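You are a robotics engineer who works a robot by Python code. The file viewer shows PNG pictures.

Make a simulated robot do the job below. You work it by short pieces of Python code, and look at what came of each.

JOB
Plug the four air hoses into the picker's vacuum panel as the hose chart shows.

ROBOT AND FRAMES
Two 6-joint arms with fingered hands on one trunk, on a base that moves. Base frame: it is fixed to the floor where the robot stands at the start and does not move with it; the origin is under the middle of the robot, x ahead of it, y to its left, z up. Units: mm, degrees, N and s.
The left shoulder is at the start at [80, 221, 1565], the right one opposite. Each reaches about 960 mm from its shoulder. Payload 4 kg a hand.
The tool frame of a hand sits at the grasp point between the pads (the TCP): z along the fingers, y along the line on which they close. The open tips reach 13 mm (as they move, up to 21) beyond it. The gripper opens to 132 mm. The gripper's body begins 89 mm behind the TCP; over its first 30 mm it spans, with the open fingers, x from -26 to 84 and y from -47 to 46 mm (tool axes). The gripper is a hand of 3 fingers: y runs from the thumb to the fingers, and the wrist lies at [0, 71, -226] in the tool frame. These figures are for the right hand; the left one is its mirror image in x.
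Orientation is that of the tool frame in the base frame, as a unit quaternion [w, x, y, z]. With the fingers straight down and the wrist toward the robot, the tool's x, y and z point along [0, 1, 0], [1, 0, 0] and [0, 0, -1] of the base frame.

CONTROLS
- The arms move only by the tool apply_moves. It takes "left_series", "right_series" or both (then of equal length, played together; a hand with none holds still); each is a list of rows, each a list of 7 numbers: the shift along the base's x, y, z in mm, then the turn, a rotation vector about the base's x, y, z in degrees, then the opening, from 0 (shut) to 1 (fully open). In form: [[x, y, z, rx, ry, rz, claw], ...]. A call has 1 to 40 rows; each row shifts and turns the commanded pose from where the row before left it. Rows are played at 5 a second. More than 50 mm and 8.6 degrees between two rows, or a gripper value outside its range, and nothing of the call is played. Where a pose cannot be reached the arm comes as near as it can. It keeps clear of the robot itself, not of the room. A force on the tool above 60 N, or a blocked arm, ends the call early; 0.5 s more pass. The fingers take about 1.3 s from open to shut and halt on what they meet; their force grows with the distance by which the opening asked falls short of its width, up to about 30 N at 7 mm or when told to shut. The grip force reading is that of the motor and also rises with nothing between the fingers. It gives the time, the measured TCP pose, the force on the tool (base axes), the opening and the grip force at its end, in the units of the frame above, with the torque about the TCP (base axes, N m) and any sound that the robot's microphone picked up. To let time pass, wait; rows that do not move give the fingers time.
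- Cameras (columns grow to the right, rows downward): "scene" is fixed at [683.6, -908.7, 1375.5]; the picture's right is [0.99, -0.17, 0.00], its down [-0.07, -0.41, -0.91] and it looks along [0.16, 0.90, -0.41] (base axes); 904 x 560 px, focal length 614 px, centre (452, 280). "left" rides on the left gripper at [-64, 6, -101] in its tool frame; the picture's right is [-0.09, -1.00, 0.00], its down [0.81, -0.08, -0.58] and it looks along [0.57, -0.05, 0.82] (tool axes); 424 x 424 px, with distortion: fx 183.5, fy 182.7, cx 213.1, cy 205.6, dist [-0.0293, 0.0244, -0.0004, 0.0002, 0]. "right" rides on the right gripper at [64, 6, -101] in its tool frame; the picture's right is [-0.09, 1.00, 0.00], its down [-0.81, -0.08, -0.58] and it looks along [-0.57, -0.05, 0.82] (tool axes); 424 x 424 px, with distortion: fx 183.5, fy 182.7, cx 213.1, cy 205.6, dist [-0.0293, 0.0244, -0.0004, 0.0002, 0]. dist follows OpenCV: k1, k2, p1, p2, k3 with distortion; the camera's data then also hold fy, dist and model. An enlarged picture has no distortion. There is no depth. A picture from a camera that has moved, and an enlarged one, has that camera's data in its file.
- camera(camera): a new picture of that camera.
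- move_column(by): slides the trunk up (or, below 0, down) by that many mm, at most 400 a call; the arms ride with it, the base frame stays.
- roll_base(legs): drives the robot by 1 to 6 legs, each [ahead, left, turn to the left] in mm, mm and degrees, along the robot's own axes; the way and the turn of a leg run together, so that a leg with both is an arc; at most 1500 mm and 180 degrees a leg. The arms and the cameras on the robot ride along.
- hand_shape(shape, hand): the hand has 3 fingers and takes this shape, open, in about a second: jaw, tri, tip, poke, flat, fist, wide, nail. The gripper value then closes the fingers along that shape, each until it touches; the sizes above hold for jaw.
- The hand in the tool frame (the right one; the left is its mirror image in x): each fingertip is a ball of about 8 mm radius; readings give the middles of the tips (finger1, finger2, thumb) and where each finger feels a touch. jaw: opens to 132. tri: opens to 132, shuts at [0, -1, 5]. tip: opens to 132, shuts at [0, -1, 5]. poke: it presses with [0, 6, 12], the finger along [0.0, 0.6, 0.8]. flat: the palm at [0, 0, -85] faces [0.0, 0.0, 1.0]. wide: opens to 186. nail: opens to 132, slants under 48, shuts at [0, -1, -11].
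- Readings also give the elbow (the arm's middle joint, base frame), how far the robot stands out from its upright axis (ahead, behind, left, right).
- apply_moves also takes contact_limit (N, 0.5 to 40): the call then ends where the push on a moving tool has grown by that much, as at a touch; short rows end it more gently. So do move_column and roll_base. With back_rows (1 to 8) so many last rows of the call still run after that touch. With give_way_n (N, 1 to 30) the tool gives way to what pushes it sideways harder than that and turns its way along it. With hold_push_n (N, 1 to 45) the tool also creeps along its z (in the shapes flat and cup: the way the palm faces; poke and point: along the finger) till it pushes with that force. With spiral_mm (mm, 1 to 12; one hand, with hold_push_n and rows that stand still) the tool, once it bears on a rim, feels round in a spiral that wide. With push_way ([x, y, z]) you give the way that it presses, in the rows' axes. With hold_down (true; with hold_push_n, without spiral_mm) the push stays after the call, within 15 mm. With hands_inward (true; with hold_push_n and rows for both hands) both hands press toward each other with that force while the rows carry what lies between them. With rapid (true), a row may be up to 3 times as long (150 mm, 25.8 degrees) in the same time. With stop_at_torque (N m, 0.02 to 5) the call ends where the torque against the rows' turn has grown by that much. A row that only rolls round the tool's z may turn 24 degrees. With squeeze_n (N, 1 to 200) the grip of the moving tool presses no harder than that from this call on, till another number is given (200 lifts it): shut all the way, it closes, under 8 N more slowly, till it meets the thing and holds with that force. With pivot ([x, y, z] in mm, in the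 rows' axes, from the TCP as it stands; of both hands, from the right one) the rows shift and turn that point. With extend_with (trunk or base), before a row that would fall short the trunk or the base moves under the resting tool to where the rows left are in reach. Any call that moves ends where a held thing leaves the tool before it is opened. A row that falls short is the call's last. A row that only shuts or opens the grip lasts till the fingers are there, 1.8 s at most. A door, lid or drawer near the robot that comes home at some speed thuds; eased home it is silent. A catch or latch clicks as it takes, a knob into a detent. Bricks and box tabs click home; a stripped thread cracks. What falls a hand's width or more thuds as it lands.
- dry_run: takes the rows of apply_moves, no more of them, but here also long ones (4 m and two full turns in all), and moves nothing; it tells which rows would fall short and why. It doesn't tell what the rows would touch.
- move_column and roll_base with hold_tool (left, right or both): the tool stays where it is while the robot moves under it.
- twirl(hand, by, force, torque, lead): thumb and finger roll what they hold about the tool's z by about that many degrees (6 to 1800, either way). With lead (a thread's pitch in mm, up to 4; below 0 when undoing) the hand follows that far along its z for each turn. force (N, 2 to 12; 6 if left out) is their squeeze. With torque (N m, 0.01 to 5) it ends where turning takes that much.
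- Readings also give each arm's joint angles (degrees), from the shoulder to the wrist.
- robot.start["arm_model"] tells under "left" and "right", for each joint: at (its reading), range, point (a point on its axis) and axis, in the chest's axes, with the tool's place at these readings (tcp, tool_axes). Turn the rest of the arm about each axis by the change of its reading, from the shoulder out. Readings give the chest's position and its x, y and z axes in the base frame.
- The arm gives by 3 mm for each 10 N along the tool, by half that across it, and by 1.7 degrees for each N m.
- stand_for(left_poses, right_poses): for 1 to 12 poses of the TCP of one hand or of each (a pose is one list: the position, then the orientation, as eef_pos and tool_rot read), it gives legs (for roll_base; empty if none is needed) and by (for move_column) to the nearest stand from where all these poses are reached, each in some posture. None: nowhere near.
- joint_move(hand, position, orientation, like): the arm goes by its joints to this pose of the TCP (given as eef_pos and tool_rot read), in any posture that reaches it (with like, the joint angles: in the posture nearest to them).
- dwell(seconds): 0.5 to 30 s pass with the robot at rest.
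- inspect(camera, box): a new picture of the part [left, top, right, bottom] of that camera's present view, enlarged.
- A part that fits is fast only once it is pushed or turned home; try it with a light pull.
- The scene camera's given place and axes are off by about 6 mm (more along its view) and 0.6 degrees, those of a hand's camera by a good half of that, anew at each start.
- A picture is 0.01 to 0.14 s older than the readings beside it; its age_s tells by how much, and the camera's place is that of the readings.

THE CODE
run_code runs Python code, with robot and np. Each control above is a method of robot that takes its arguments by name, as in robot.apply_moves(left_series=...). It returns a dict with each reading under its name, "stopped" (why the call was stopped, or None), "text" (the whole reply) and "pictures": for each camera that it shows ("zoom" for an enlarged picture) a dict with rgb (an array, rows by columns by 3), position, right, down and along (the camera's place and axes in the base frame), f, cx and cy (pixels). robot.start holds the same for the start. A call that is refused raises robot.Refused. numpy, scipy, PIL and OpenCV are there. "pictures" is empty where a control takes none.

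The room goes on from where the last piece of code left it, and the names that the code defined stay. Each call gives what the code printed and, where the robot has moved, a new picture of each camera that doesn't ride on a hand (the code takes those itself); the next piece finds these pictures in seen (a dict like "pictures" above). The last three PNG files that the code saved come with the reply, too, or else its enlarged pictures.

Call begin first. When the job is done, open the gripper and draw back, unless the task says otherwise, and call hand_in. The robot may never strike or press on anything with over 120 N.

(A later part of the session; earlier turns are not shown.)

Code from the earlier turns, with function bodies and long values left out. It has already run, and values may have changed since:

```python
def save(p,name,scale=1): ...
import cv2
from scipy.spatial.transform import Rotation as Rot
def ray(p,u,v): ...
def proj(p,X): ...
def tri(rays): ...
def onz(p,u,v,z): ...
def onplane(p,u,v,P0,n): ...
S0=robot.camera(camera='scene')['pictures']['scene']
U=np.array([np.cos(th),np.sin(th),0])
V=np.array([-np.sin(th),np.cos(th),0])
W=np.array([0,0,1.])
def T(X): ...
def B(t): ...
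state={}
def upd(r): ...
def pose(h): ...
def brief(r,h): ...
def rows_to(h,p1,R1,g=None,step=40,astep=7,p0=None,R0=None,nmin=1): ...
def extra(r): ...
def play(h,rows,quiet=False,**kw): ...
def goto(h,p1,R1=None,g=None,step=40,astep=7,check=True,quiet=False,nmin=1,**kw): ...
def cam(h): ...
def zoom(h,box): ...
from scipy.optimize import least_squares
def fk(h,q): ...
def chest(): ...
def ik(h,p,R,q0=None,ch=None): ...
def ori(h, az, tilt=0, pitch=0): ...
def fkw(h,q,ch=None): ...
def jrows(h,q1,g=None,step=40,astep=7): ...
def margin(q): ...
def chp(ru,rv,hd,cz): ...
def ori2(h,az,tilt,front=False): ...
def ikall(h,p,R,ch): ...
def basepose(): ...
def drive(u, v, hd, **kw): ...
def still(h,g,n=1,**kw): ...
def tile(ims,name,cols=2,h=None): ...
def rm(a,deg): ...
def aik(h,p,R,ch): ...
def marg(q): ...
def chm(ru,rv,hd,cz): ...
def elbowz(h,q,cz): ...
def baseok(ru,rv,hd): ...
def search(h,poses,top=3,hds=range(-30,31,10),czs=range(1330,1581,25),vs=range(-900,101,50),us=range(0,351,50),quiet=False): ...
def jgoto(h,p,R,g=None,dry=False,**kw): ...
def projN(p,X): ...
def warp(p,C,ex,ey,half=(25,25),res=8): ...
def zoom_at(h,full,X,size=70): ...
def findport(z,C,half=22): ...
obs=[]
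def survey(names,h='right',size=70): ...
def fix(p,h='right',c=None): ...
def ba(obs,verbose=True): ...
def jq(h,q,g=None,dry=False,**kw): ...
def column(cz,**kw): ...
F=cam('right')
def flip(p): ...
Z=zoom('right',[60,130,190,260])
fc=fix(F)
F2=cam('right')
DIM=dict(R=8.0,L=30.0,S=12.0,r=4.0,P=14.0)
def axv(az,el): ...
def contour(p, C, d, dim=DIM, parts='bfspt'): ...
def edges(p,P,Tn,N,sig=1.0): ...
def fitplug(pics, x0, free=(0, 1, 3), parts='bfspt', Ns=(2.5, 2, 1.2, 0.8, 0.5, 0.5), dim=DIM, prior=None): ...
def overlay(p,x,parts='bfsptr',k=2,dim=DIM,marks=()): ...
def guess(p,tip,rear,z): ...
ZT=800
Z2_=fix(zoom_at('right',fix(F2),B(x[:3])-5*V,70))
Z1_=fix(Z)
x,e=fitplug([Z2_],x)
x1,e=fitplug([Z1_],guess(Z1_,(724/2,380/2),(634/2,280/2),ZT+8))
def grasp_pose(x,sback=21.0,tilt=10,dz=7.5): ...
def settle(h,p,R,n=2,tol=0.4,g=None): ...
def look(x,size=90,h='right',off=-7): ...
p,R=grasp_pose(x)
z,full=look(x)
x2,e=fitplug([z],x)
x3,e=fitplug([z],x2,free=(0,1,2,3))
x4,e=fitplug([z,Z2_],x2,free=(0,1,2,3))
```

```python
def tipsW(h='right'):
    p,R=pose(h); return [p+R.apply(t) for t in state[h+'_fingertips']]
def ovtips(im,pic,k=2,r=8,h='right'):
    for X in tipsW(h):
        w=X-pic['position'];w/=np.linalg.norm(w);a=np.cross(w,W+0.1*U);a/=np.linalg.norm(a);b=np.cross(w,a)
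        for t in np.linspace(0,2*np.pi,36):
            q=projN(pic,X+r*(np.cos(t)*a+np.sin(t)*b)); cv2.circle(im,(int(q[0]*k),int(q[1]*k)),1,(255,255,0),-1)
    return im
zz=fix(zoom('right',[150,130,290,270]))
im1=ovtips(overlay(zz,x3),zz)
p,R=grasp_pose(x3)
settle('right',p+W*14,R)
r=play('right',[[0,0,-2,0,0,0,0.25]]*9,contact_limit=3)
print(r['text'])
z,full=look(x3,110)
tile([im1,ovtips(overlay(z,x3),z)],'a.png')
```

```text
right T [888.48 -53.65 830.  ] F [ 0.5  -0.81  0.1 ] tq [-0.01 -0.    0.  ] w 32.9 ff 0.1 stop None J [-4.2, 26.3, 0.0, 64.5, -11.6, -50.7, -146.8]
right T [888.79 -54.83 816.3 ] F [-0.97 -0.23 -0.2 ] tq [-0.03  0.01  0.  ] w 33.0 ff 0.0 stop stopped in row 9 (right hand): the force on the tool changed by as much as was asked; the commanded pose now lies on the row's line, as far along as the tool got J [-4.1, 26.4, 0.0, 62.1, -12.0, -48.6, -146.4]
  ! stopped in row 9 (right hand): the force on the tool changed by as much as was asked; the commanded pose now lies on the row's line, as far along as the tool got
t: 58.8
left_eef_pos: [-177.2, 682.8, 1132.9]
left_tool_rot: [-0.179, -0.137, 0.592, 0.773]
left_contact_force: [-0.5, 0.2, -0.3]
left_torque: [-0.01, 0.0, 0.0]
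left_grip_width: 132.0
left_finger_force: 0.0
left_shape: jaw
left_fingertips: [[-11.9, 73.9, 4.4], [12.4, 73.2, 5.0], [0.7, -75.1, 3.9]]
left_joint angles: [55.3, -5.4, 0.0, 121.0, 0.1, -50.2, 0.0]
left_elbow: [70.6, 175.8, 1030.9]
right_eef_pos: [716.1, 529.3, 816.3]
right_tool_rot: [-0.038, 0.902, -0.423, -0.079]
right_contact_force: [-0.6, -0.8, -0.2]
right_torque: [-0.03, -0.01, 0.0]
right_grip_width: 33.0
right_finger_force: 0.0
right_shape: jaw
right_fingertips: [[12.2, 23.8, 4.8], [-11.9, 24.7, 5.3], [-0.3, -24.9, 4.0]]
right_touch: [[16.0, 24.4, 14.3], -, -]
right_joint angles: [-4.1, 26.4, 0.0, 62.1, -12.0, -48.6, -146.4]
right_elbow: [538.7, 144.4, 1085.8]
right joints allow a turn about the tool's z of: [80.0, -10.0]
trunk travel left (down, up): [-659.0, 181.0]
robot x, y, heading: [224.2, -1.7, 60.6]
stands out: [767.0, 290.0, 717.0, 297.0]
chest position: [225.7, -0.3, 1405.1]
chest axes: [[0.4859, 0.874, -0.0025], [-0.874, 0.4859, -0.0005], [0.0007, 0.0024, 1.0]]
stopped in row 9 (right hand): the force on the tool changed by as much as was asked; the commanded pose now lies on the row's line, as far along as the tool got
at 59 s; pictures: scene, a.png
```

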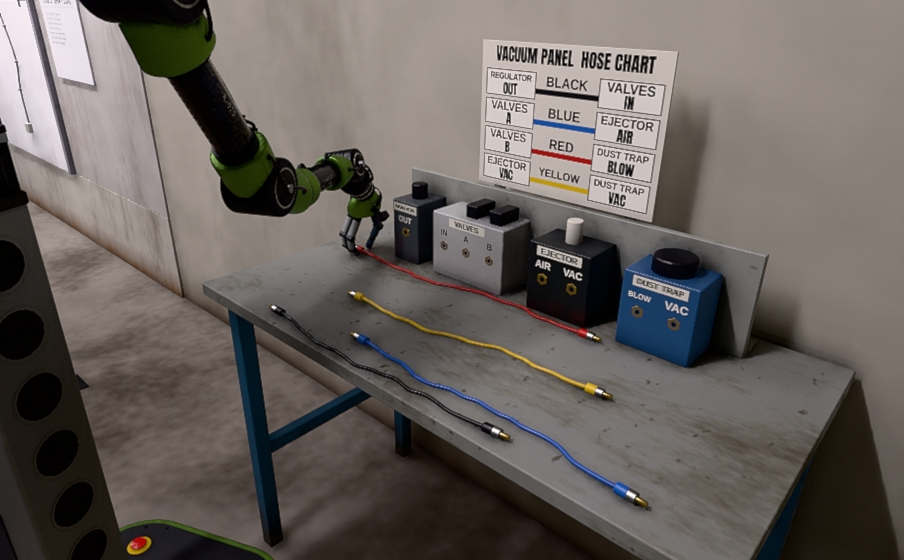

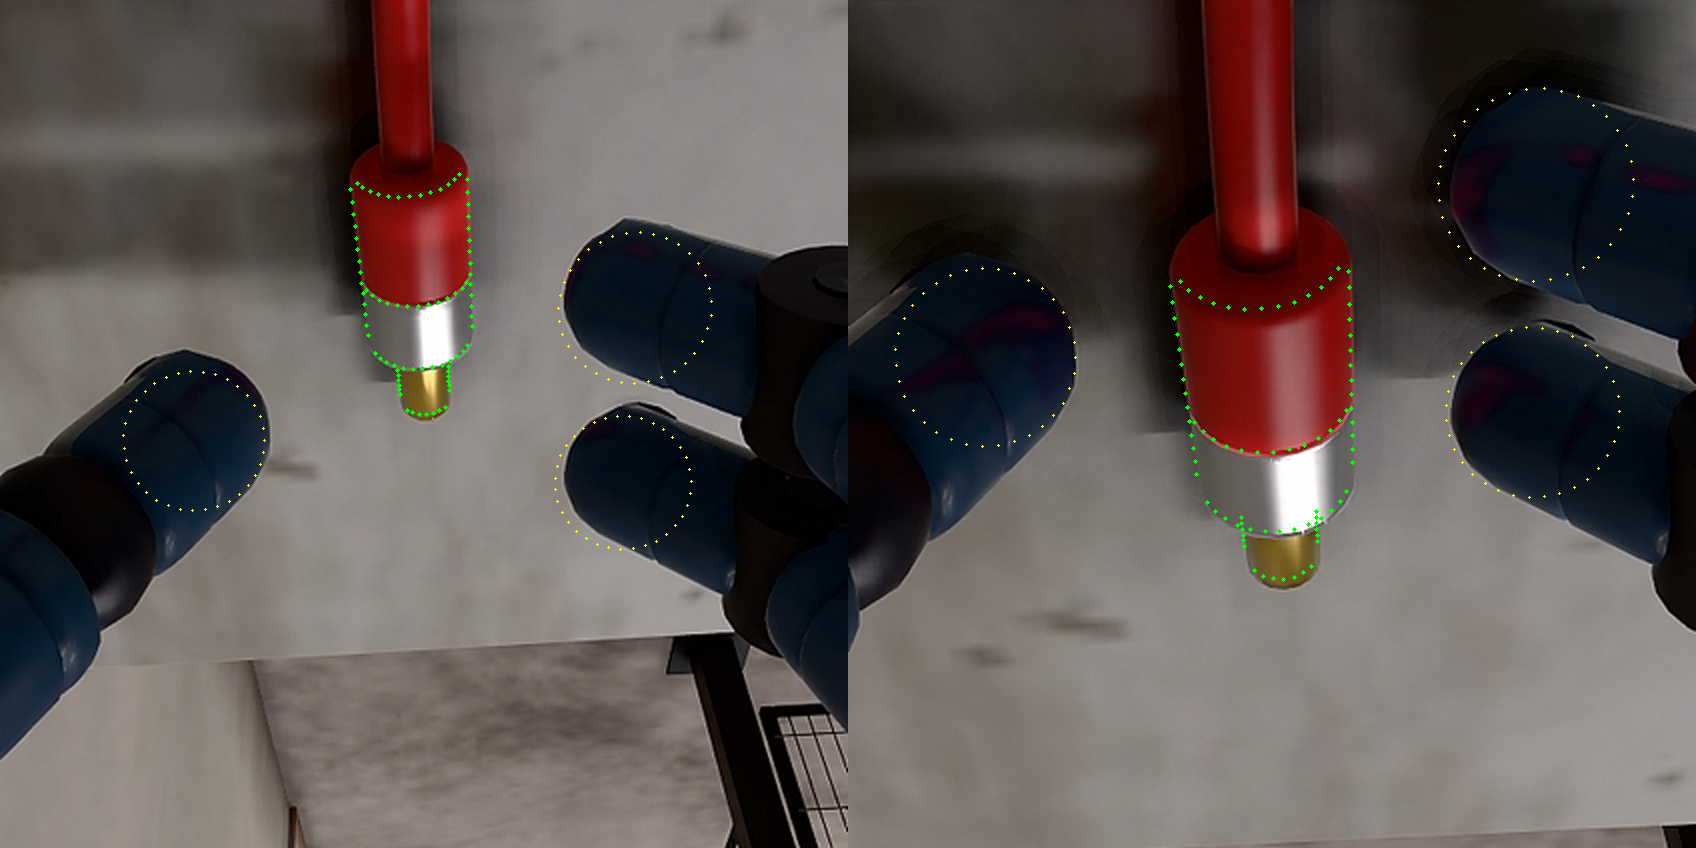

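```python
ZT=799.5
z,full=look(x3,110); xx=x3.copy(); xx[2]=ZT+8
xx,e=fitplug([z],xx,free=(0,1,2,3),parts='bfst'); print(xx,e)
play('right',[[0,0,1.5,0,0,0,0.25]]+[[0,0,0,0,0,0,0.25]],quiet=True)
p,R=grasp_pose(np.r_[xx[:2],ZT+8,xx[3:]],20.5,8,dz=9.5); print(T(p))
settle('right',p,R,n=3)
r=play('right',[[0,0,-0.7,0,0,0,0.25]]*4,contact_limit=2)
r=still('right',0,1,squeeze_n=25); r=still('right',0,3)
print(r['right_fingertips'],r.get('right_touch'))
z,full=look(xx,110); x5,e=fitplug([z],xx,free=(0,1,2,3,4),parts='fst',prior=[0,0,.1,.03,.05]);print(x5,e)
tile([ovtips(overlay(z,x5),z),overlay(fix(full),None)],'a.png')
```

```text
[888.87 -31.36 809.12  89.28   0.  ] 0.06593773882449586
[888.61 -52.42 817.  ]
right T [886.46 -54.18 817.2 ] F [-0.94 -0.65  0.6 ] tq [0.02 0.01 0.05] w 32.7 ff 0.0 stop None J [-4.9, 27.2, 0.0, 61.2, -14.2, -50.0, -145.0]
right T [886.76 -52.74 816.7 ] F [0.14 0.01 0.3 ] tq [-0.01  0.02  0.  ] w 32.7 ff 0.1 stop None J [-5.0, 27.2, 0.0, 61.1, -14.3, -49.8, -144.9]
right T [886.75 -52.6  817.1 ] F [-0.02 -1.42  1.3 ] tq [ 0.04 -0.01 -0.01] w 10.5 ff 5.0 stop None J [-5.0, 27.2, 0.0, 61.0, -14.2, -49.8, -144.9]
right T [886.75 -52.6  817.1 ] F [ 0.37 -0.18  2.  ] tq [ 0.   -0.01  0.01] w 9.9 ff 4.5 stop None J [-5.0, 27.2, 0.0, 61.0, -14.3, -49.8, -144.9]
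[[11.9, 13.6, 5.3], [-12.1, 12.5, 5.5], [-0.2, -12.0, 2.8]] [[4.3, 10.3, 7.3], [-10.3, 6.8, 6.8], [-0.7, -6.5, 6.0]]
[890.09 -33.13 808.97  79.73   0.85] 0.09580736250490043
at 66 s; pictures: scene, a.png
```

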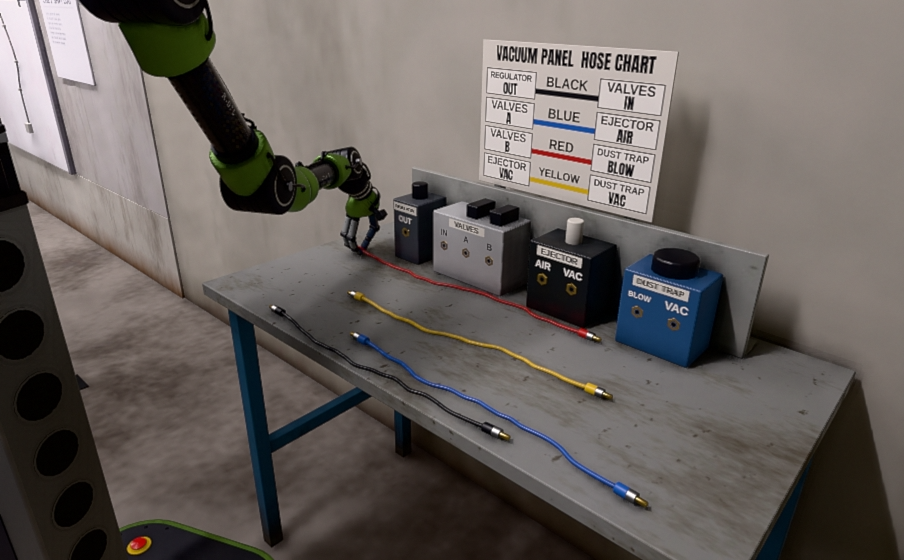

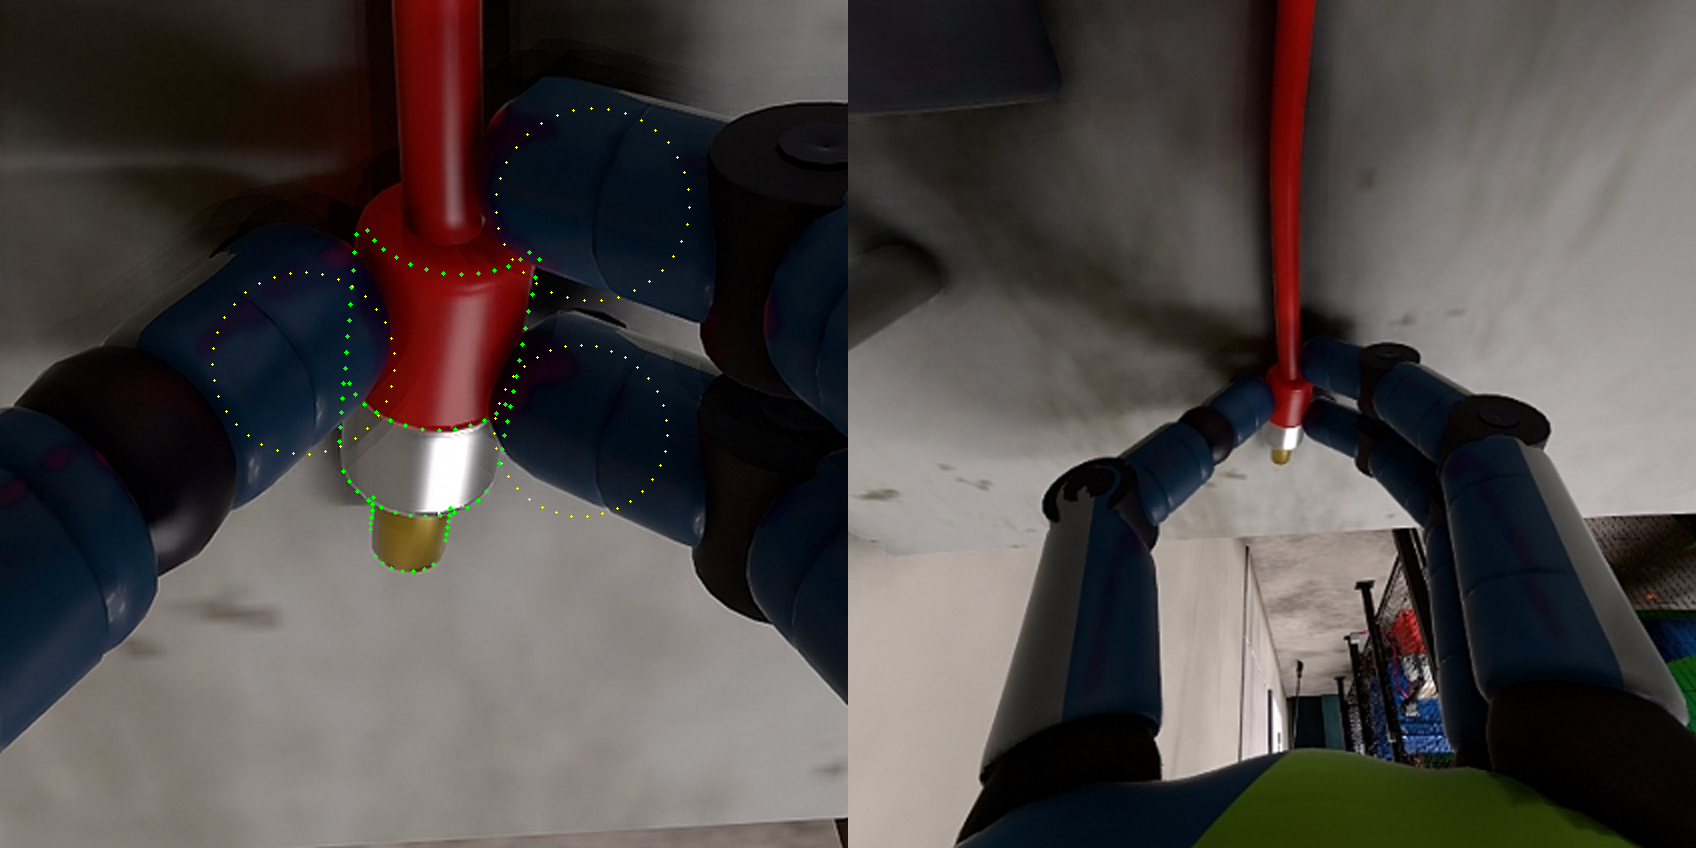

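```python
still('right',0.22,1,quiet=True); still('right',0.22,2,quiet=True)
z,full=look(x5,110); x6,e=fitplug([z],np.r_[x5[:4],0],free=(0,1,2,3),parts='bfst');print(x6,e)
def grasp_pose(x,sback=20.0,tilt=8,roll=-6,yaw=0,zt=818):
    R=ori('right',x[3]+yaw,tilt)*Rot.from_euler('x',roll,degrees=True); d=axv(x[3],0)
    p=B(x[:3])-d*sback; p=p-R.apply([0,0,5]); p[2]=zt
    return p,R
p,R=grasp_pose(x6,19.5,8,-6,5,821); print(T(p))
for i in range(3): settle('right',p,R,n=1)
r=play('right',[[0,0,0,0,0,0,0.22]]*10,hold_push_n=3,push_way=[0,0,-1])
print(r['right_fingertips'],r.get('right_touch'))
z,full=look(x6,110); x7,e=fitplug([z],x6,free=(0,1,2,3),parts='bfst');print(x7,e)
tile([ovtips(overlay(z,x7),z)],'a.png',cols=1)
```

```text
[891.04 -31.76 807.48  83.62   0.  ] 0.1012046206318591
[889.38 -51.84 821.  ]
right T [888.49 -53.01 819.  ] F [-0.36  0.04  0.3 ] tq [-0.02  0.01 -0.01] w 29.0 ff 0.1 stop None J [-3.9, 31.3, 0.0, 55.9, -10.2, -53.2, -147.8]
right T [889.87 -51.69 821.8 ] F [-0.13 -0.15 -0.8 ] tq [-0.03 -0.02 -0.01] w 29.0 ff 0.1 stop None J [-4.1, 31.6, 0.0, 55.8, -10.3, -53.4, -147.6]
right T [889.45 -50.94 820.  ] F [-1.13  1.6   0.3 ] tq [-0.01 -0.03  0.02] w 29.0 ff 0.0 stop None J [-4.1, 32.0, 0.0, 54.8, -10.9, -53.5, -146.9]
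right T [890.19 -51.3  817.6 ] F [ 0.52 -0.31  4.4 ] tq [-0.01 -0.04  0.01] w 28.9 ff 0.0 stop None J [-4.2, 32.1, 0.0, 54.1, -11.1, -52.7, -146.7]
[[12.4, 21.8, 4.9], [-11.9, 23.6, 5.1], [-0.4, -23.3, 4.6]] [None, None, [4.9, -25.3, 14.1]]
[890.45 -32.24 809.35  83.72   0.  ] 0.09494443931707881
at 72 s; pictures: scene, a.png
```

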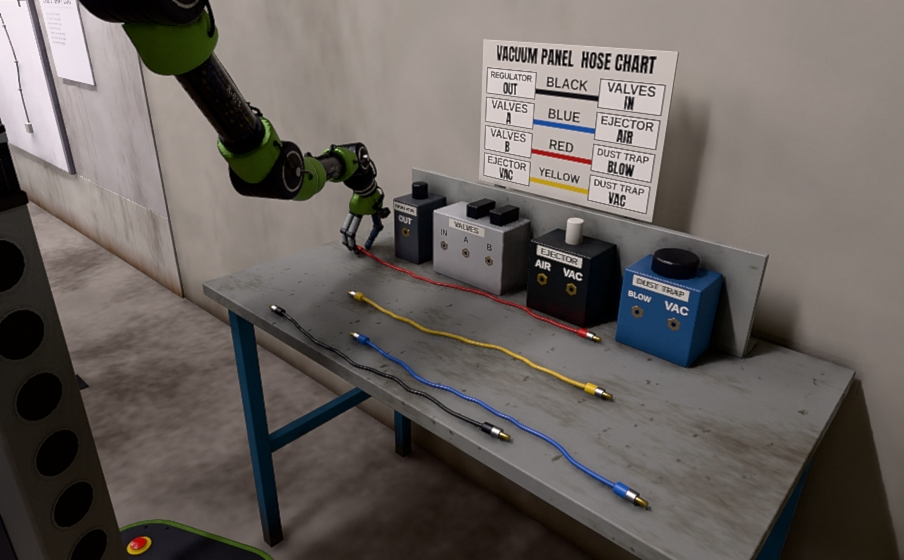

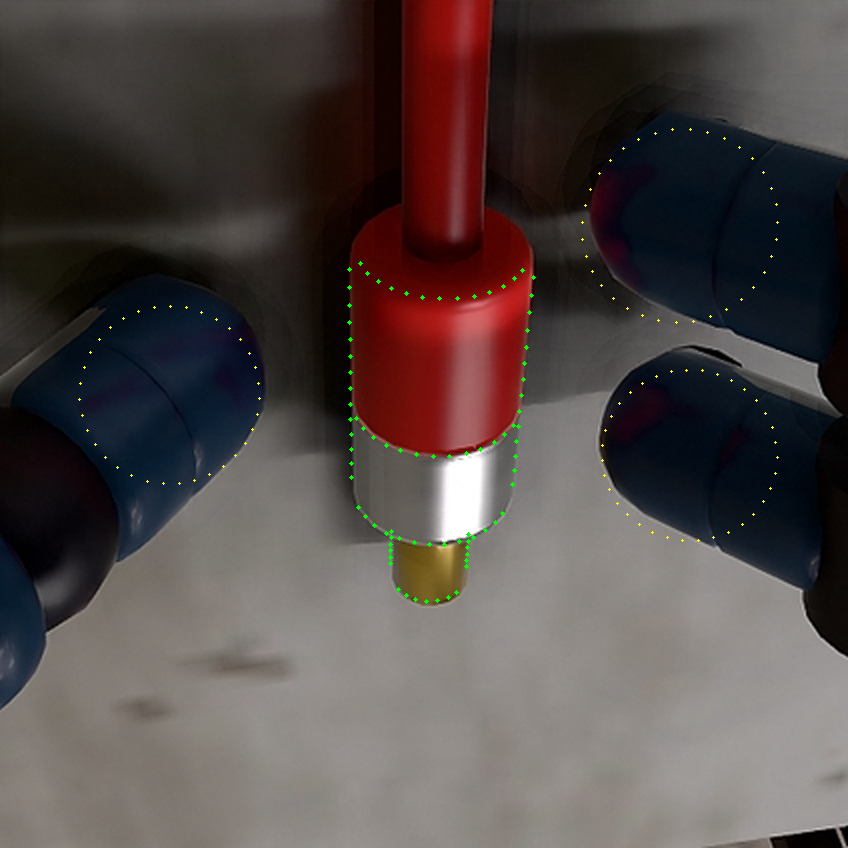

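```python
r=play('right',[[0,0,0,0,0,0,0.13]]*5,hold_push_n=3,push_way=[0,0,-1])
print(r['right_fingertips'],r.get('right_touch'))
r=play('right',[[0,0,0,0,0,0,0]]*6,hold_push_n=3,push_way=[0,0,-1],squeeze_n=25)
print(r['right_fingertips'],r.get('right_touch'))
z,full=look(x7,110); x8,e=fitplug([z],x7,free=(0,1,2,3,4),parts='fst',prior=[0,0,.1,.03,.05]);print(x8,e)
tile([ovtips(overlay(z,x8),z)],'a.png',cols=1)
```

```text
right T [890.53 -52.76 816.4 ] F [-1.9  -0.24  4.2 ] tq [-0.03 -0.05  0.  ] w 17.5 ff 0.1 stop None J [-4.1, 32.2, 0.0, 53.8, -11.0, -52.6, -146.7]
[[12.2, 17.4, 4.6], [-12.3, 15.7, 5.0], [-0.1, -16.8, 4.6]] [None, None, [5.2, -18.4, 14.6]]
right T [889.72 -51.7  816.1 ] F [-1.25 -1.17  4.  ] tq [-0.    0.04  0.01] w 10.4 ff 4.8 stop None J [-4.1, 32.2, 0.0, 53.7, -11.0, -52.6, -146.7]
[[12.0, 12.2, 4.8], [-11.5, 12.9, 5.4], [-0.4, -13.0, 2.8]] [[4.9, 9.9, 6.2], [-9.9, 7.4, 7.1], [-1.2, -6.5, 6.3]]
[890.42 -31.34 809.41  79.72   1.32] 0.07368973741118644
at 76 s; pictures: scene, a.png
```

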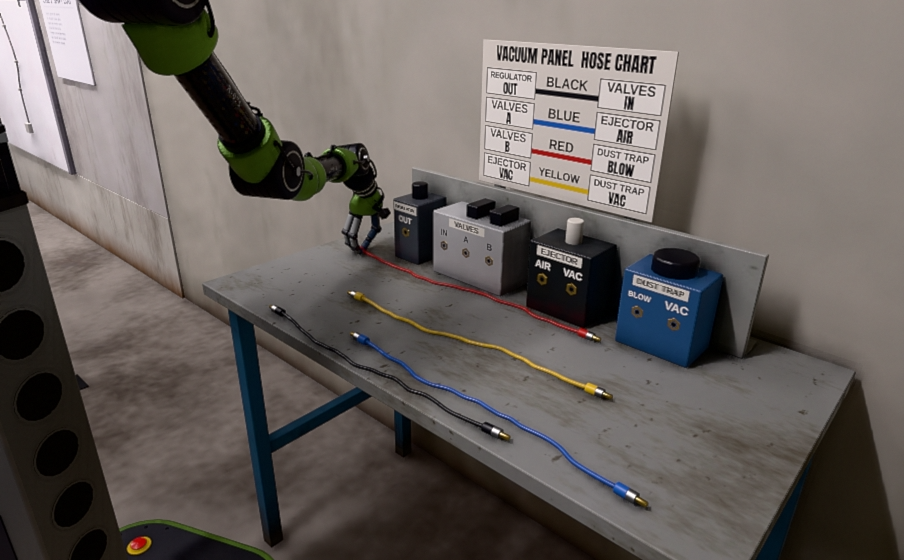

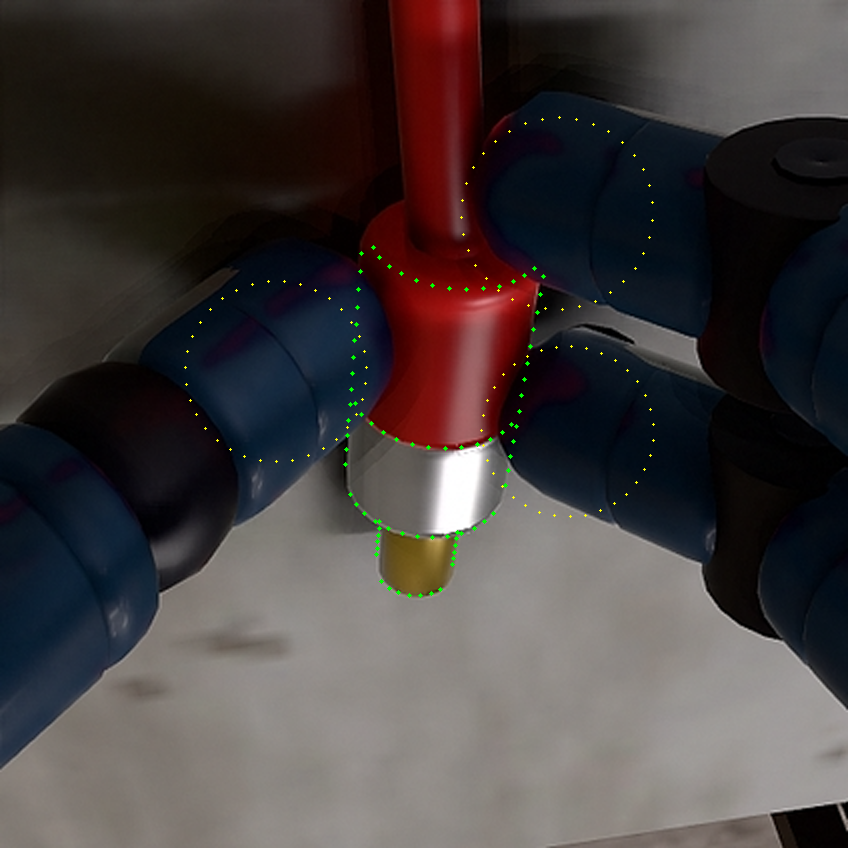

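```python
r=play('right',[[0,0,5,0,0,0,0]]*5+[[0,0,0,0,0,0,0]]*2,squeeze_n=200)
print(r['right_fingertips'],r.get('right_touch'))
def inhand(x):
    p,R=pose('right'); return R.inv().apply(B(x[:3])-p),R.inv().apply(axv(x[3],x[4]))
def fromhand(c,d):
    p,R=pose('right'); C=T(p+R.apply(c)); dd=T(R.apply(d)); return np.r_[C,np.degrees(np.arctan2(dd[1],dd[0])),np.degrees(np.arcsin(dd[2]))]
x9=x8+[0,0,pose('right')[0][2]-816.1,0,0]
z,full=look(x9,110); x9,e=fitplug([z],x9,free=(0,1,2,3,4),parts='fst',prior=[0,0,.1,.03,.05]);print(x9,e,inhand(x9))
zs=zoom_at('scene',S0,B(x9[:3]),70)
tile([ovtips(overlay(z,x9),z),zs],'a.png',h=700)
```

```text
right T [889.18 -52.81 839.1 ] F [-0.99 -0.09  0.2 ] tq [-0.01 -0.03 -0.02] w 8.8 ff 4.5 stop None J [-4.1, 31.2, 0.0, 59.3, -10.4, -57.1, -147.8]
[[12.3, 11.6, 6.6], [-11.7, 11.9, 4.5], [-0.4, -13.0, 2.8]] [[4.7, 9.6, 6.8], [-9.7, 5.8, 8.7], [0.0, -6.1, 5.7]]
[890.61 -33.   831.35  80.94  -3.86] 0.0472516984496408 (array([-18.62,  -1.91,  10.2 ]), array([-0.97, -0.15,  0.19]))
at 77 s; pictures: scene
```

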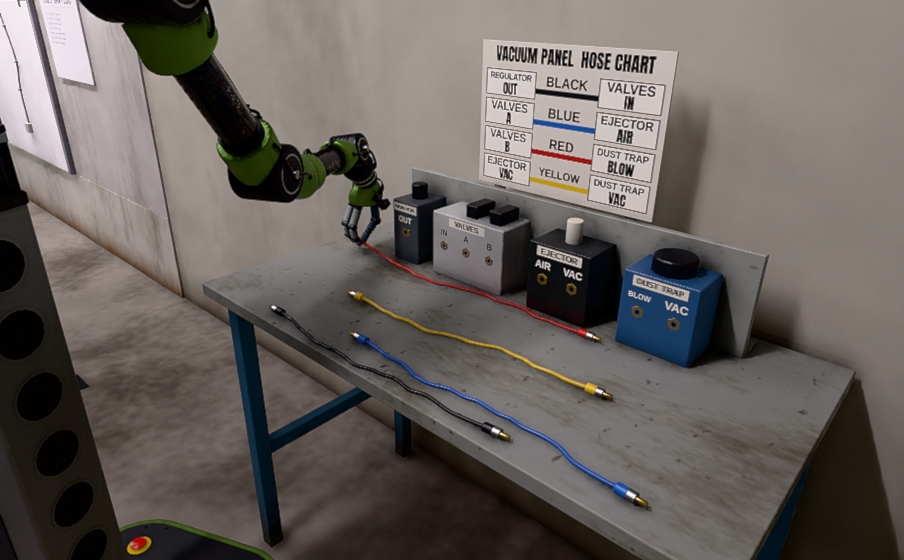

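```python
r=play('right',[[0,0,-5,0,0,0,0]]*4+[[0,0,-2,0,0,0,0]]+[[0,0,0,0,0,0,0]]*2)
print(r['right_fingertips'],r.get('right_touch'))
still('right',0.22,1,quiet=True); still('right',0.22,2,quiet=True)
play('right',[[0,0,15,0,0,0,0.22]]*3+[[0,0,0,0,0,0,0.22]]*2)
r=upd(robot.hand_shape(shape='nail',hand='right')); print(r['right_grip_width'],r['right_fingertips'])
for g in (0.3,0.2,0.1,0):
    r=still('right',g,1,quiet=True); r=still('right',g,2,quiet=True); print(g,r['right_grip_width'],r['right_finger_force'],r['right_fingertips'])
    if g==0.1: zz=fix(zoom('right',[120,120,320,320]))
r=still('right',0.22,1,quiet=True)
z,full=look(x8,90); x10,e=fitplug([z],np.r_[x8[:2],808.5,82,0],free=(0,1,2,3));print(x10,e)
tile([overlay(zz,None),overlay(z,x10)],'a.png')
```

```text
right T [890.01 -51.67 819.  ] F [-0.46  0.39  1.2 ] tq [ 0.04 -0.01  0.07] w 8.8 ff 5.4 stop None J [-4.0, 32.2, 0.0, 54.0, -10.8, -53.0, -147.0]
[[12.3, 11.6, 6.6], [-11.7, 11.9, 4.5], [-0.4, -13.0, 2.8]] [[5.2, 9.7, 6.6], [-9.9, 7.0, 7.8], [0.2, -6.6, 6.5]]
right T [889.38 -52.58 862.5 ] F [-1.06  0.76 -0.4 ] tq [-0.02  0.01 -0.01] w 29.2 ff 0.1 stop None J [-4.1, 30.9, 0.0, 63.7, -9.9, -61.1, -148.6]
129.9 [[12.2, 72.4, 6.3], [-11.9, 71.7, 6.5], [-0.5, -73.2, 3.8]]
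0.3 39.0 0.1 [[11.4, 28.1, -10.9], [-11.7, 28.3, -9.9], [0.5, -28.9, -12.6]]
0.2 26.2 0.0 [[11.8, 20.2, -11.0], [-11.6, 20.6, -10.2], [0.2, -21.8, -11.4]]
0.1 13.6 0.0 [[11.3, 15.3, -10.3], [-12.5, 13.2, -11.1], [-0.5, -16.4, -11.9]]
0 0.2 29.9 [[12.4, 2.0, -11.4], [-12.2, 2.9, -12.1], [0.7, -2.4, -14.1]]
[891.86 -29.6  807.47  83.81   0.  ] 0.051002717824697626
at 92 s; pictures: scene, a.png
```

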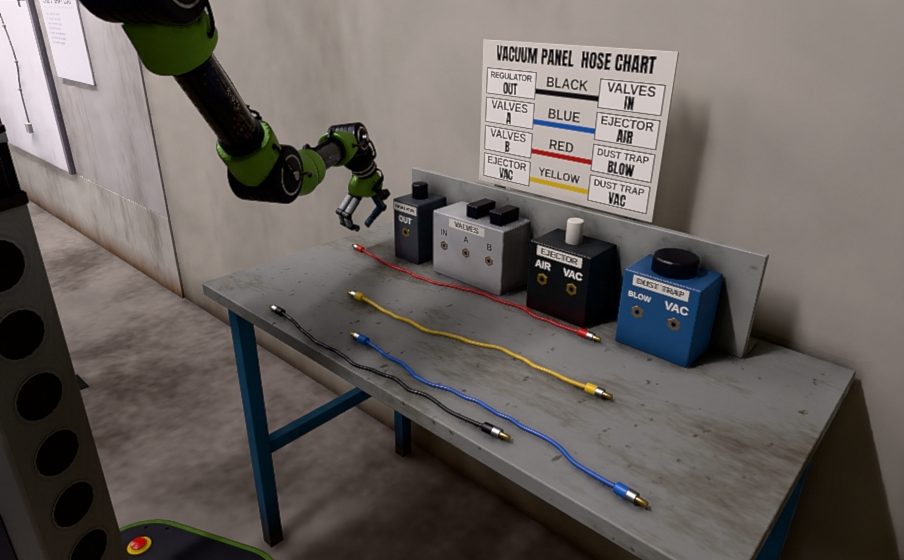

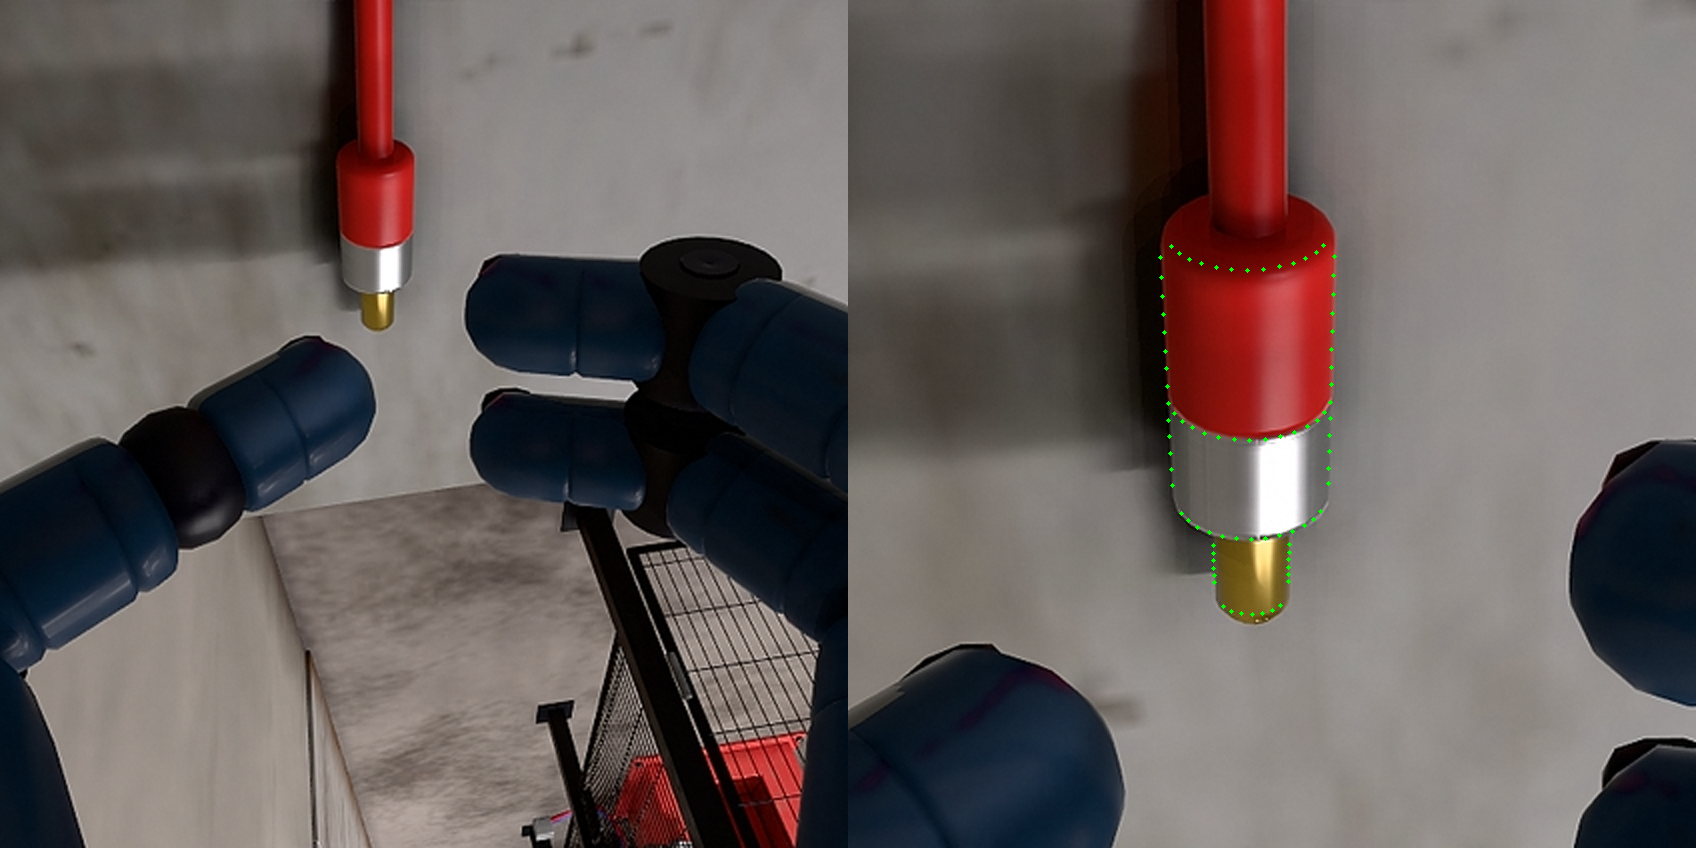

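```python
def nail_pose(x,sback=19.0,tilt=4,roll=-2,yaw=0,tipz=816):
    R=ori('right',x[3]+yaw,tilt)*Rot.from_euler('x',roll,degrees=True); d=axv(x[3],0)
    p=B(x[:3])-d*sback; p[2]=tipz; p=p-R.apply([0,0,-11])
    return p,R
def go(h,p,R,g=None,step=30,hold=3,quiet=False,**kw):
    rows=rows_to(h,p,R,g,step); rows+= [[0,0,0,0,0,0,rows[0][6]]]*hold
    d=robot.dry_run(**{h+'_series':rows[:40]})
    if 'every row' not in d['text']: print(d['text']); raise RuntimeError('short')
    return play(h,rows,quiet=quiet,**kw)
p,R=nail_pose(x10,19,4,-2,4,tipz=830); print(T(p))
go('right',p,R,g=0.21)
p,R=nail_pose(x10,19,4,-2,4,tipz=814); go('right',p,R,step=8)
r=play('right',[[0,0,0,0,0,0,0.21]]*10,hold_push_n=3,push_way=[0,0,-1])
print(r['right_fingertips'],r.get('right_touch'))
z,full=look(x10,110); x11,e=fitplug([z],x10,free=(0,1,2,3),parts='bfst');print(x11,e,inhand(x11))
im1=ovtips(overlay(z,x11),z)
r=play('right',[[0,0,0,0,0,0,0]]*8,hold_push_n=3,push_way=[0,0,-1],squeeze_n=12)
print(r['right_fingertips'],r.get('right_touch'))
z,full=look(x11,110); x12,e=fitplug([z],x11,free=(0,1,2,3,4),parts='fst',prior=[0,0,.1,.03,.05]);print(x12,e,inhand(x12))
tile([im1,ovtips(overlay(z,x12),z)],'a.png')
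```

```text
[889.46 -47.71 819.03]
right T [889.93 -47.56 820.7 ] F [ 0.18  0.37 -0.5 ] tq [ 0.01  0.02 -0.03] w 28.3 ff 0.1 stop None J [-6.7, 31.0, 0.0, 56.0, -18.9, -52.8, -142.1]
right T [888.67 -46.89 801.3 ] F [-1.18  0.46 -0.8 ] tq [-0.04  0.03 -0.03] w 28.3 ff 0.0 stop None J [-6.8, 31.7, 0.0, 51.8, -19.9, -49.4, -140.5]
right T [888.08 -46.66 799.5 ] F [ 0.4  -0.46  5.1 ] tq [-0.04 -0.07 -0.01] w 28.2 ff 0.0 stop None J [-6.8, 31.8, 0.0, 51.1, -20.2, -48.8, -140.1]
[[11.3, 21.9, -11.2], [-12.5, 22.1, -11.3], [-0.3, -22.7, -12.4]] [None, None, [5.3, -22.1, -1.1]]
[893.67 -31.21 809.62  83.68   0.  ] 0.06370757437712223 (array([-16.31,  -4.8 ,  -9.14]), array([-0.99, -0.08,  0.07]))
right T [890.33 -46.46 797.3 ] F [-0.62 -0.27  2.7 ] tq [-0.02  0.01 -0.01] w 13.3 ff 11.8 stop None J [-6.8, 32.1, 0.0, 50.3, -20.2, -48.5, -140.0]
[[11.6, 13.8, -10.7], [-11.9, 12.6, -11.1], [-0.1, -14.3, -13.9]] [[11.1, 8.0, -10.8], [-11.3, 7.1, -10.4], [0.0, -8.4, -12.3]]
[891.82 -29.21 809.39  86.11   2.24] 0.06969809946913545 (array([-18.13,  -0.51, -10.82]), array([-1.  , -0.03,  0.03]))
at 100 s; pictures: scene, a.png
```

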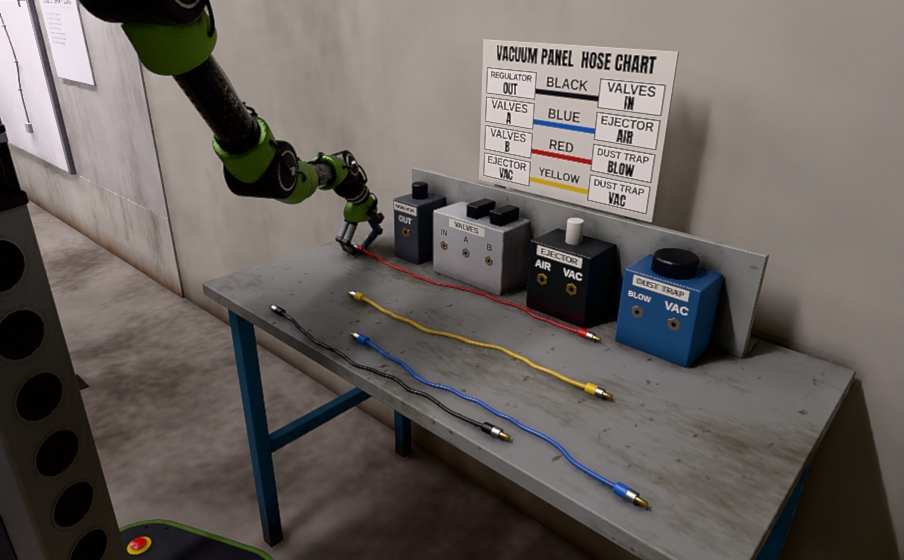

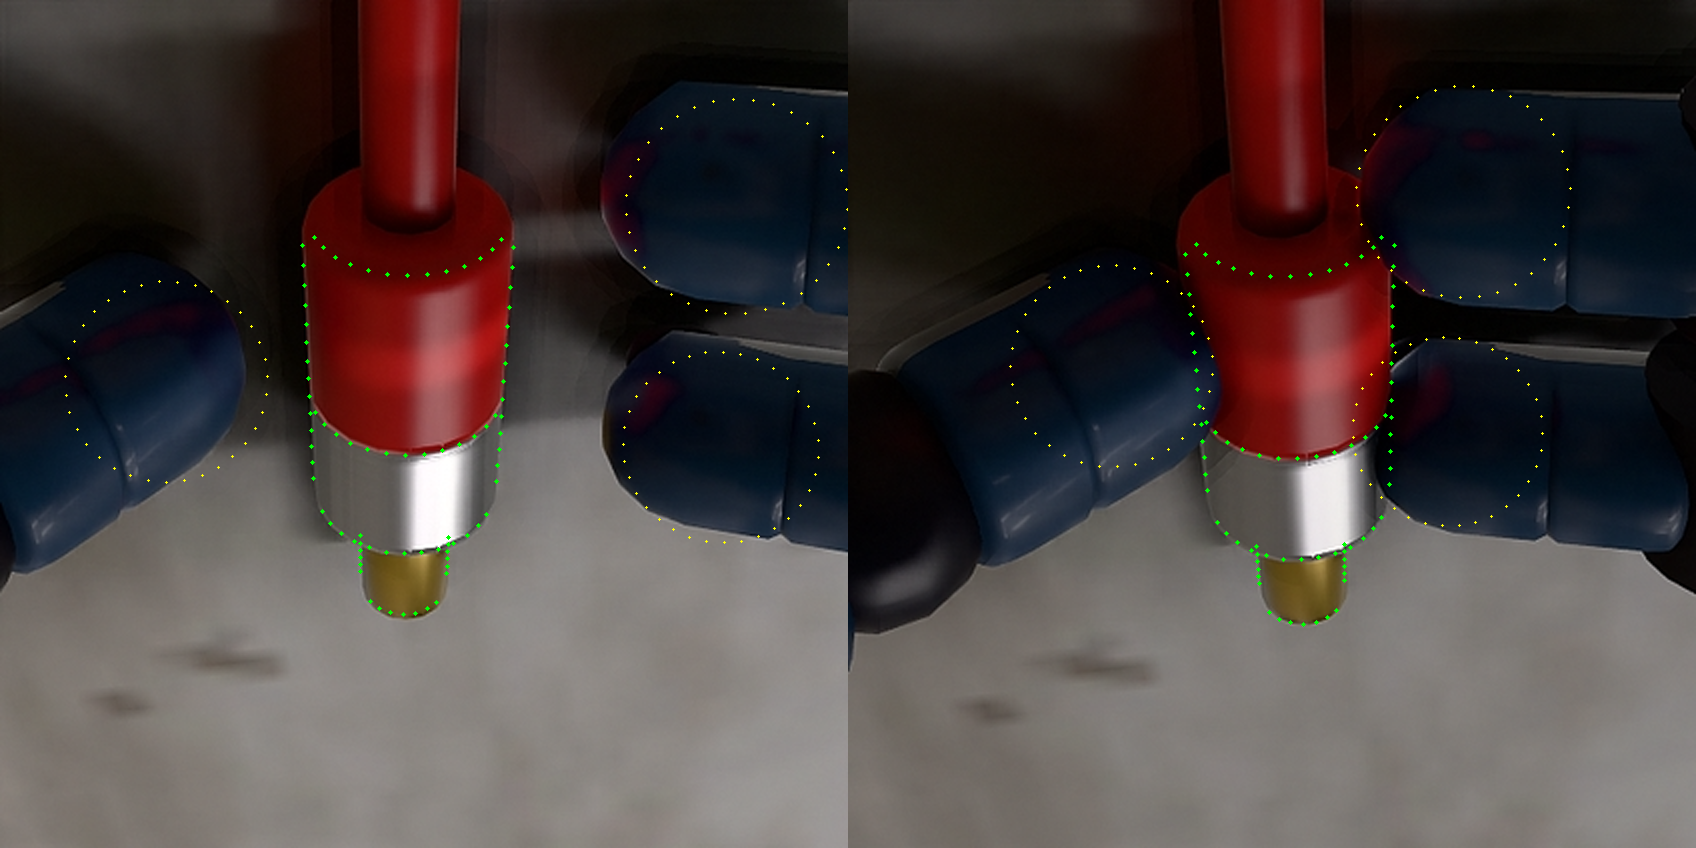

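```python
hc,hd_=inhand(x12)
def seeplug(size=110,parts='fst',Ns=(1.5,1.2,0.8,0.5,0.5)):
    global hc,hd_
    x0=fromhand(hc,hd_); z,full=look(x0,size)
    x,e=fitplug([z],x0,free=(0,1,2,3,4),parts=parts,Ns=Ns,prior=[0.02,0.02,.02,.01,.02]); hc,hd_=inhand(x)
    print('plug',x,'err %.2f'%e,'in hand',hc,hd_); return x,z,full
r=play('right',[[0,0,6,0,0,0,0]]*5+[[0,0,0,0,0,0,0]]*3,squeeze_n=20)
print(r['right_fingertips'],r.get('right_touch'))
x,z,full=seeplug()
go('right',B([780,-70,890]),ori('right',80,4),step=20)
x,z,full=seeplug()
tile([overlay(z,x),overlay(fix(full),None)],'a.png')
```

```text
right T [888.89 -46.17 825.1 ] F [ 0.43 -0.88 -0.1 ] tq [ 0.01 -0.01  0.01] w 11.9 ff 20.2 stop None J [-6.8, 30.7, 0.0, 57.7, -18.6, -54.1, -142.5]
[[11.6, 13.8, -10.7], [-11.4, 13.9, -12.4], [-0.4, -12.9, -12.8]] [[11.6, 8.0, -10.8], [-10.9, 7.3, -10.6], [-0.5, -6.8, -11.7]]
plug [891.41 -31.02 838.12  86.44   1.67] err 0.07 in hand [-16.08  -1.58 -12.01] [-1.   -0.03  0.04]
right T [780.77 -70.32 891.1 ] F [ 1.01 -0.2  -1.1 ] tq [ 0.02  0.01 -0.03] w 11.9 ff 20.1 stop None J [-12.1, 12.8, 0.0, 95.1, -24.2, -75.9, -136.3]
plug [783.72 -54.99 901.61  75.05   2.46] err 0.05 in hand [-16.3   -0.19  -9.41] [-1.   -0.09  0.03]
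at 104 s; pictures: scene, a.png
```

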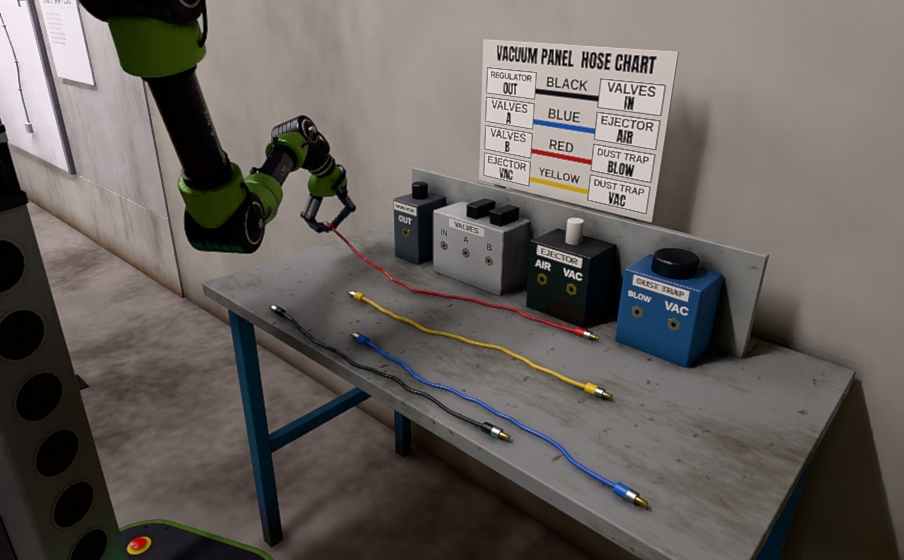

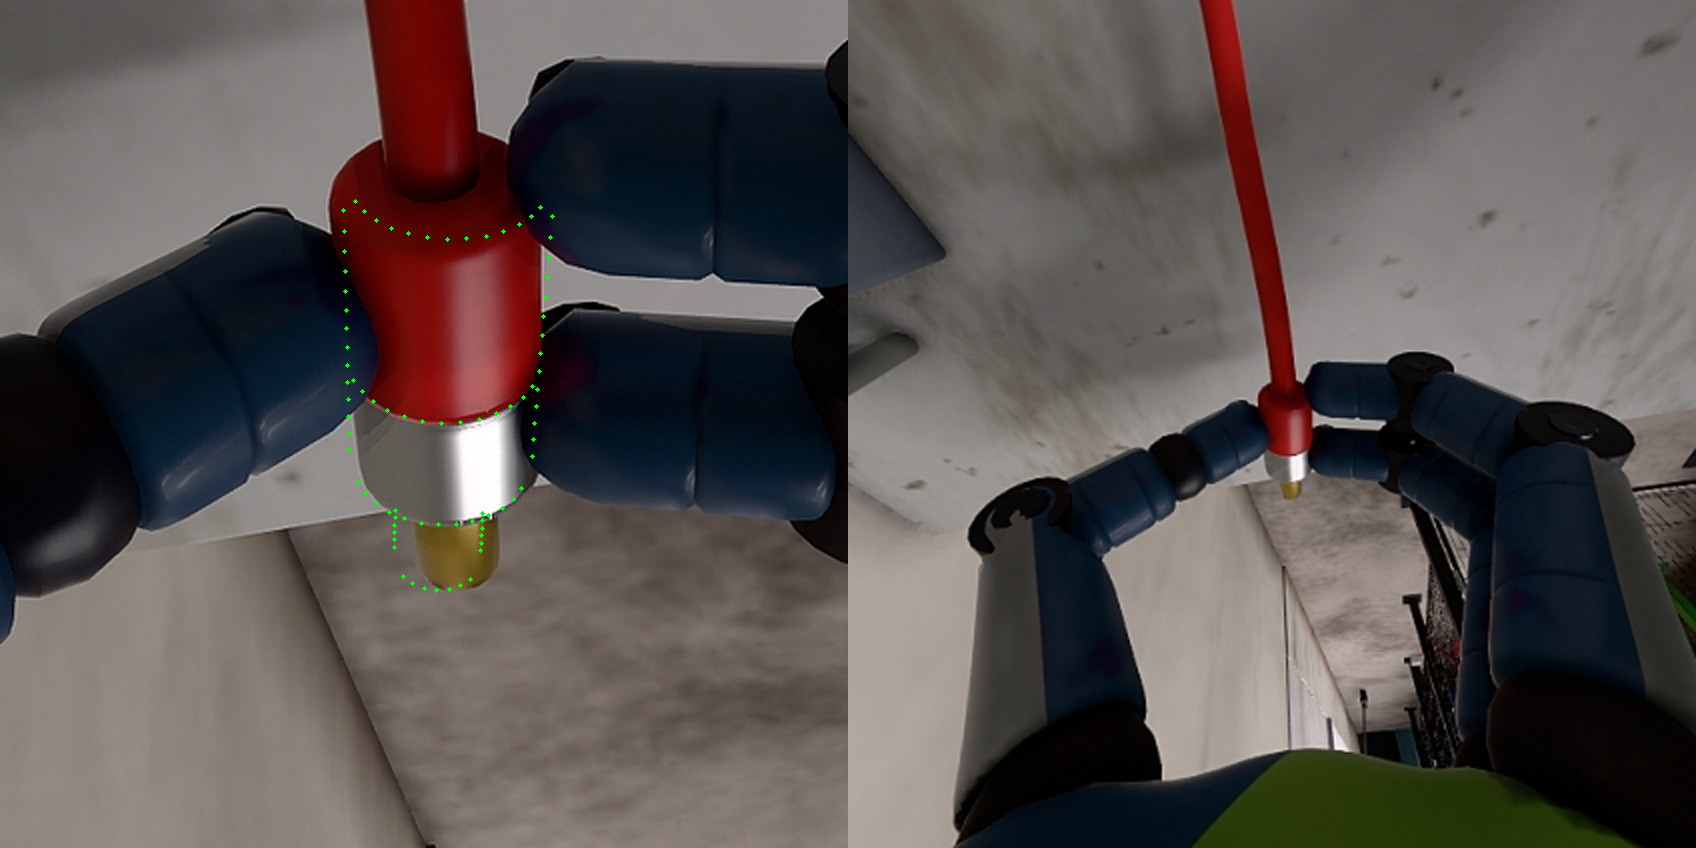

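```python
Ms=[]
for i in range(3):
    r=robot.camera(camera='right'); print([k for k in r if k not in('pictures','text')][:4], r.get('right_eef_pos'),state['right_eef_pos']); upd(r)
    pc=r['pictures']['right']; p,R=pose('right'); print(R.inv().apply(pc['position']-p), R.inv().apply(pc['along']), pc['position'])
for o in obs[:-2:4]:
    p,R=o['pose']; c=o['cam']; print(R.inv().apply(c['position']-p),np.round(R.inv().apply(c['along']),4).tolist(),np.round(R.inv().apply(c['right']),4).tolist())
```

```text
['stopped', 'taken'] None [643.3, 448.0, 891.1]
[  66.44    7.51 -101.87] [-0.57 -0.05  0.82] [673.8 381.  988.2]
['stopped', 'taken'] None [643.3, 448.0, 891.1]
[  66.44    7.51 -101.87] [-0.57 -0.05  0.82] [673.8 381.  988.2]
['stopped', 'taken'] None [643.3, 448.0, 891.1]
[  66.44    7.51 -101.87] [-0.57 -0.05  0.82] [673.8 381.  988.2]
[  63.89    3.71 -101.44] [-0.5723, -0.0534, 0.8183] [-0.0918, 0.9957, 0.0008]
[  64.58    5.82 -102.34] [-0.5747, -0.0523, 0.8166] [-0.0927, 0.9956, -0.0015]
[  64.58    5.82 -102.34] [-0.5747, -0.0523, 0.8166] [-0.0927, 0.9956, -0.0015]
[  66.43    5.94 -102.16] [-0.5728, -0.053, 0.818] [-0.0935, 0.9956, -0.001]
[  63.91    5.66 -100.37] [-0.5731, -0.055, 0.8177] [-0.0919, 0.9957, 0.0024]
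[  68.12    5.22 -100.44] [-0.5741, -0.0565, 0.8169] [-0.0943, 0.9955, 0.0027]
[  66.31    4.63 -100.8 ] [-0.5724, -0.0544, 0.8182] [-0.0931, 0.9957, 0.001]
at 104 s; pictures: none, as the robot has not moved
```

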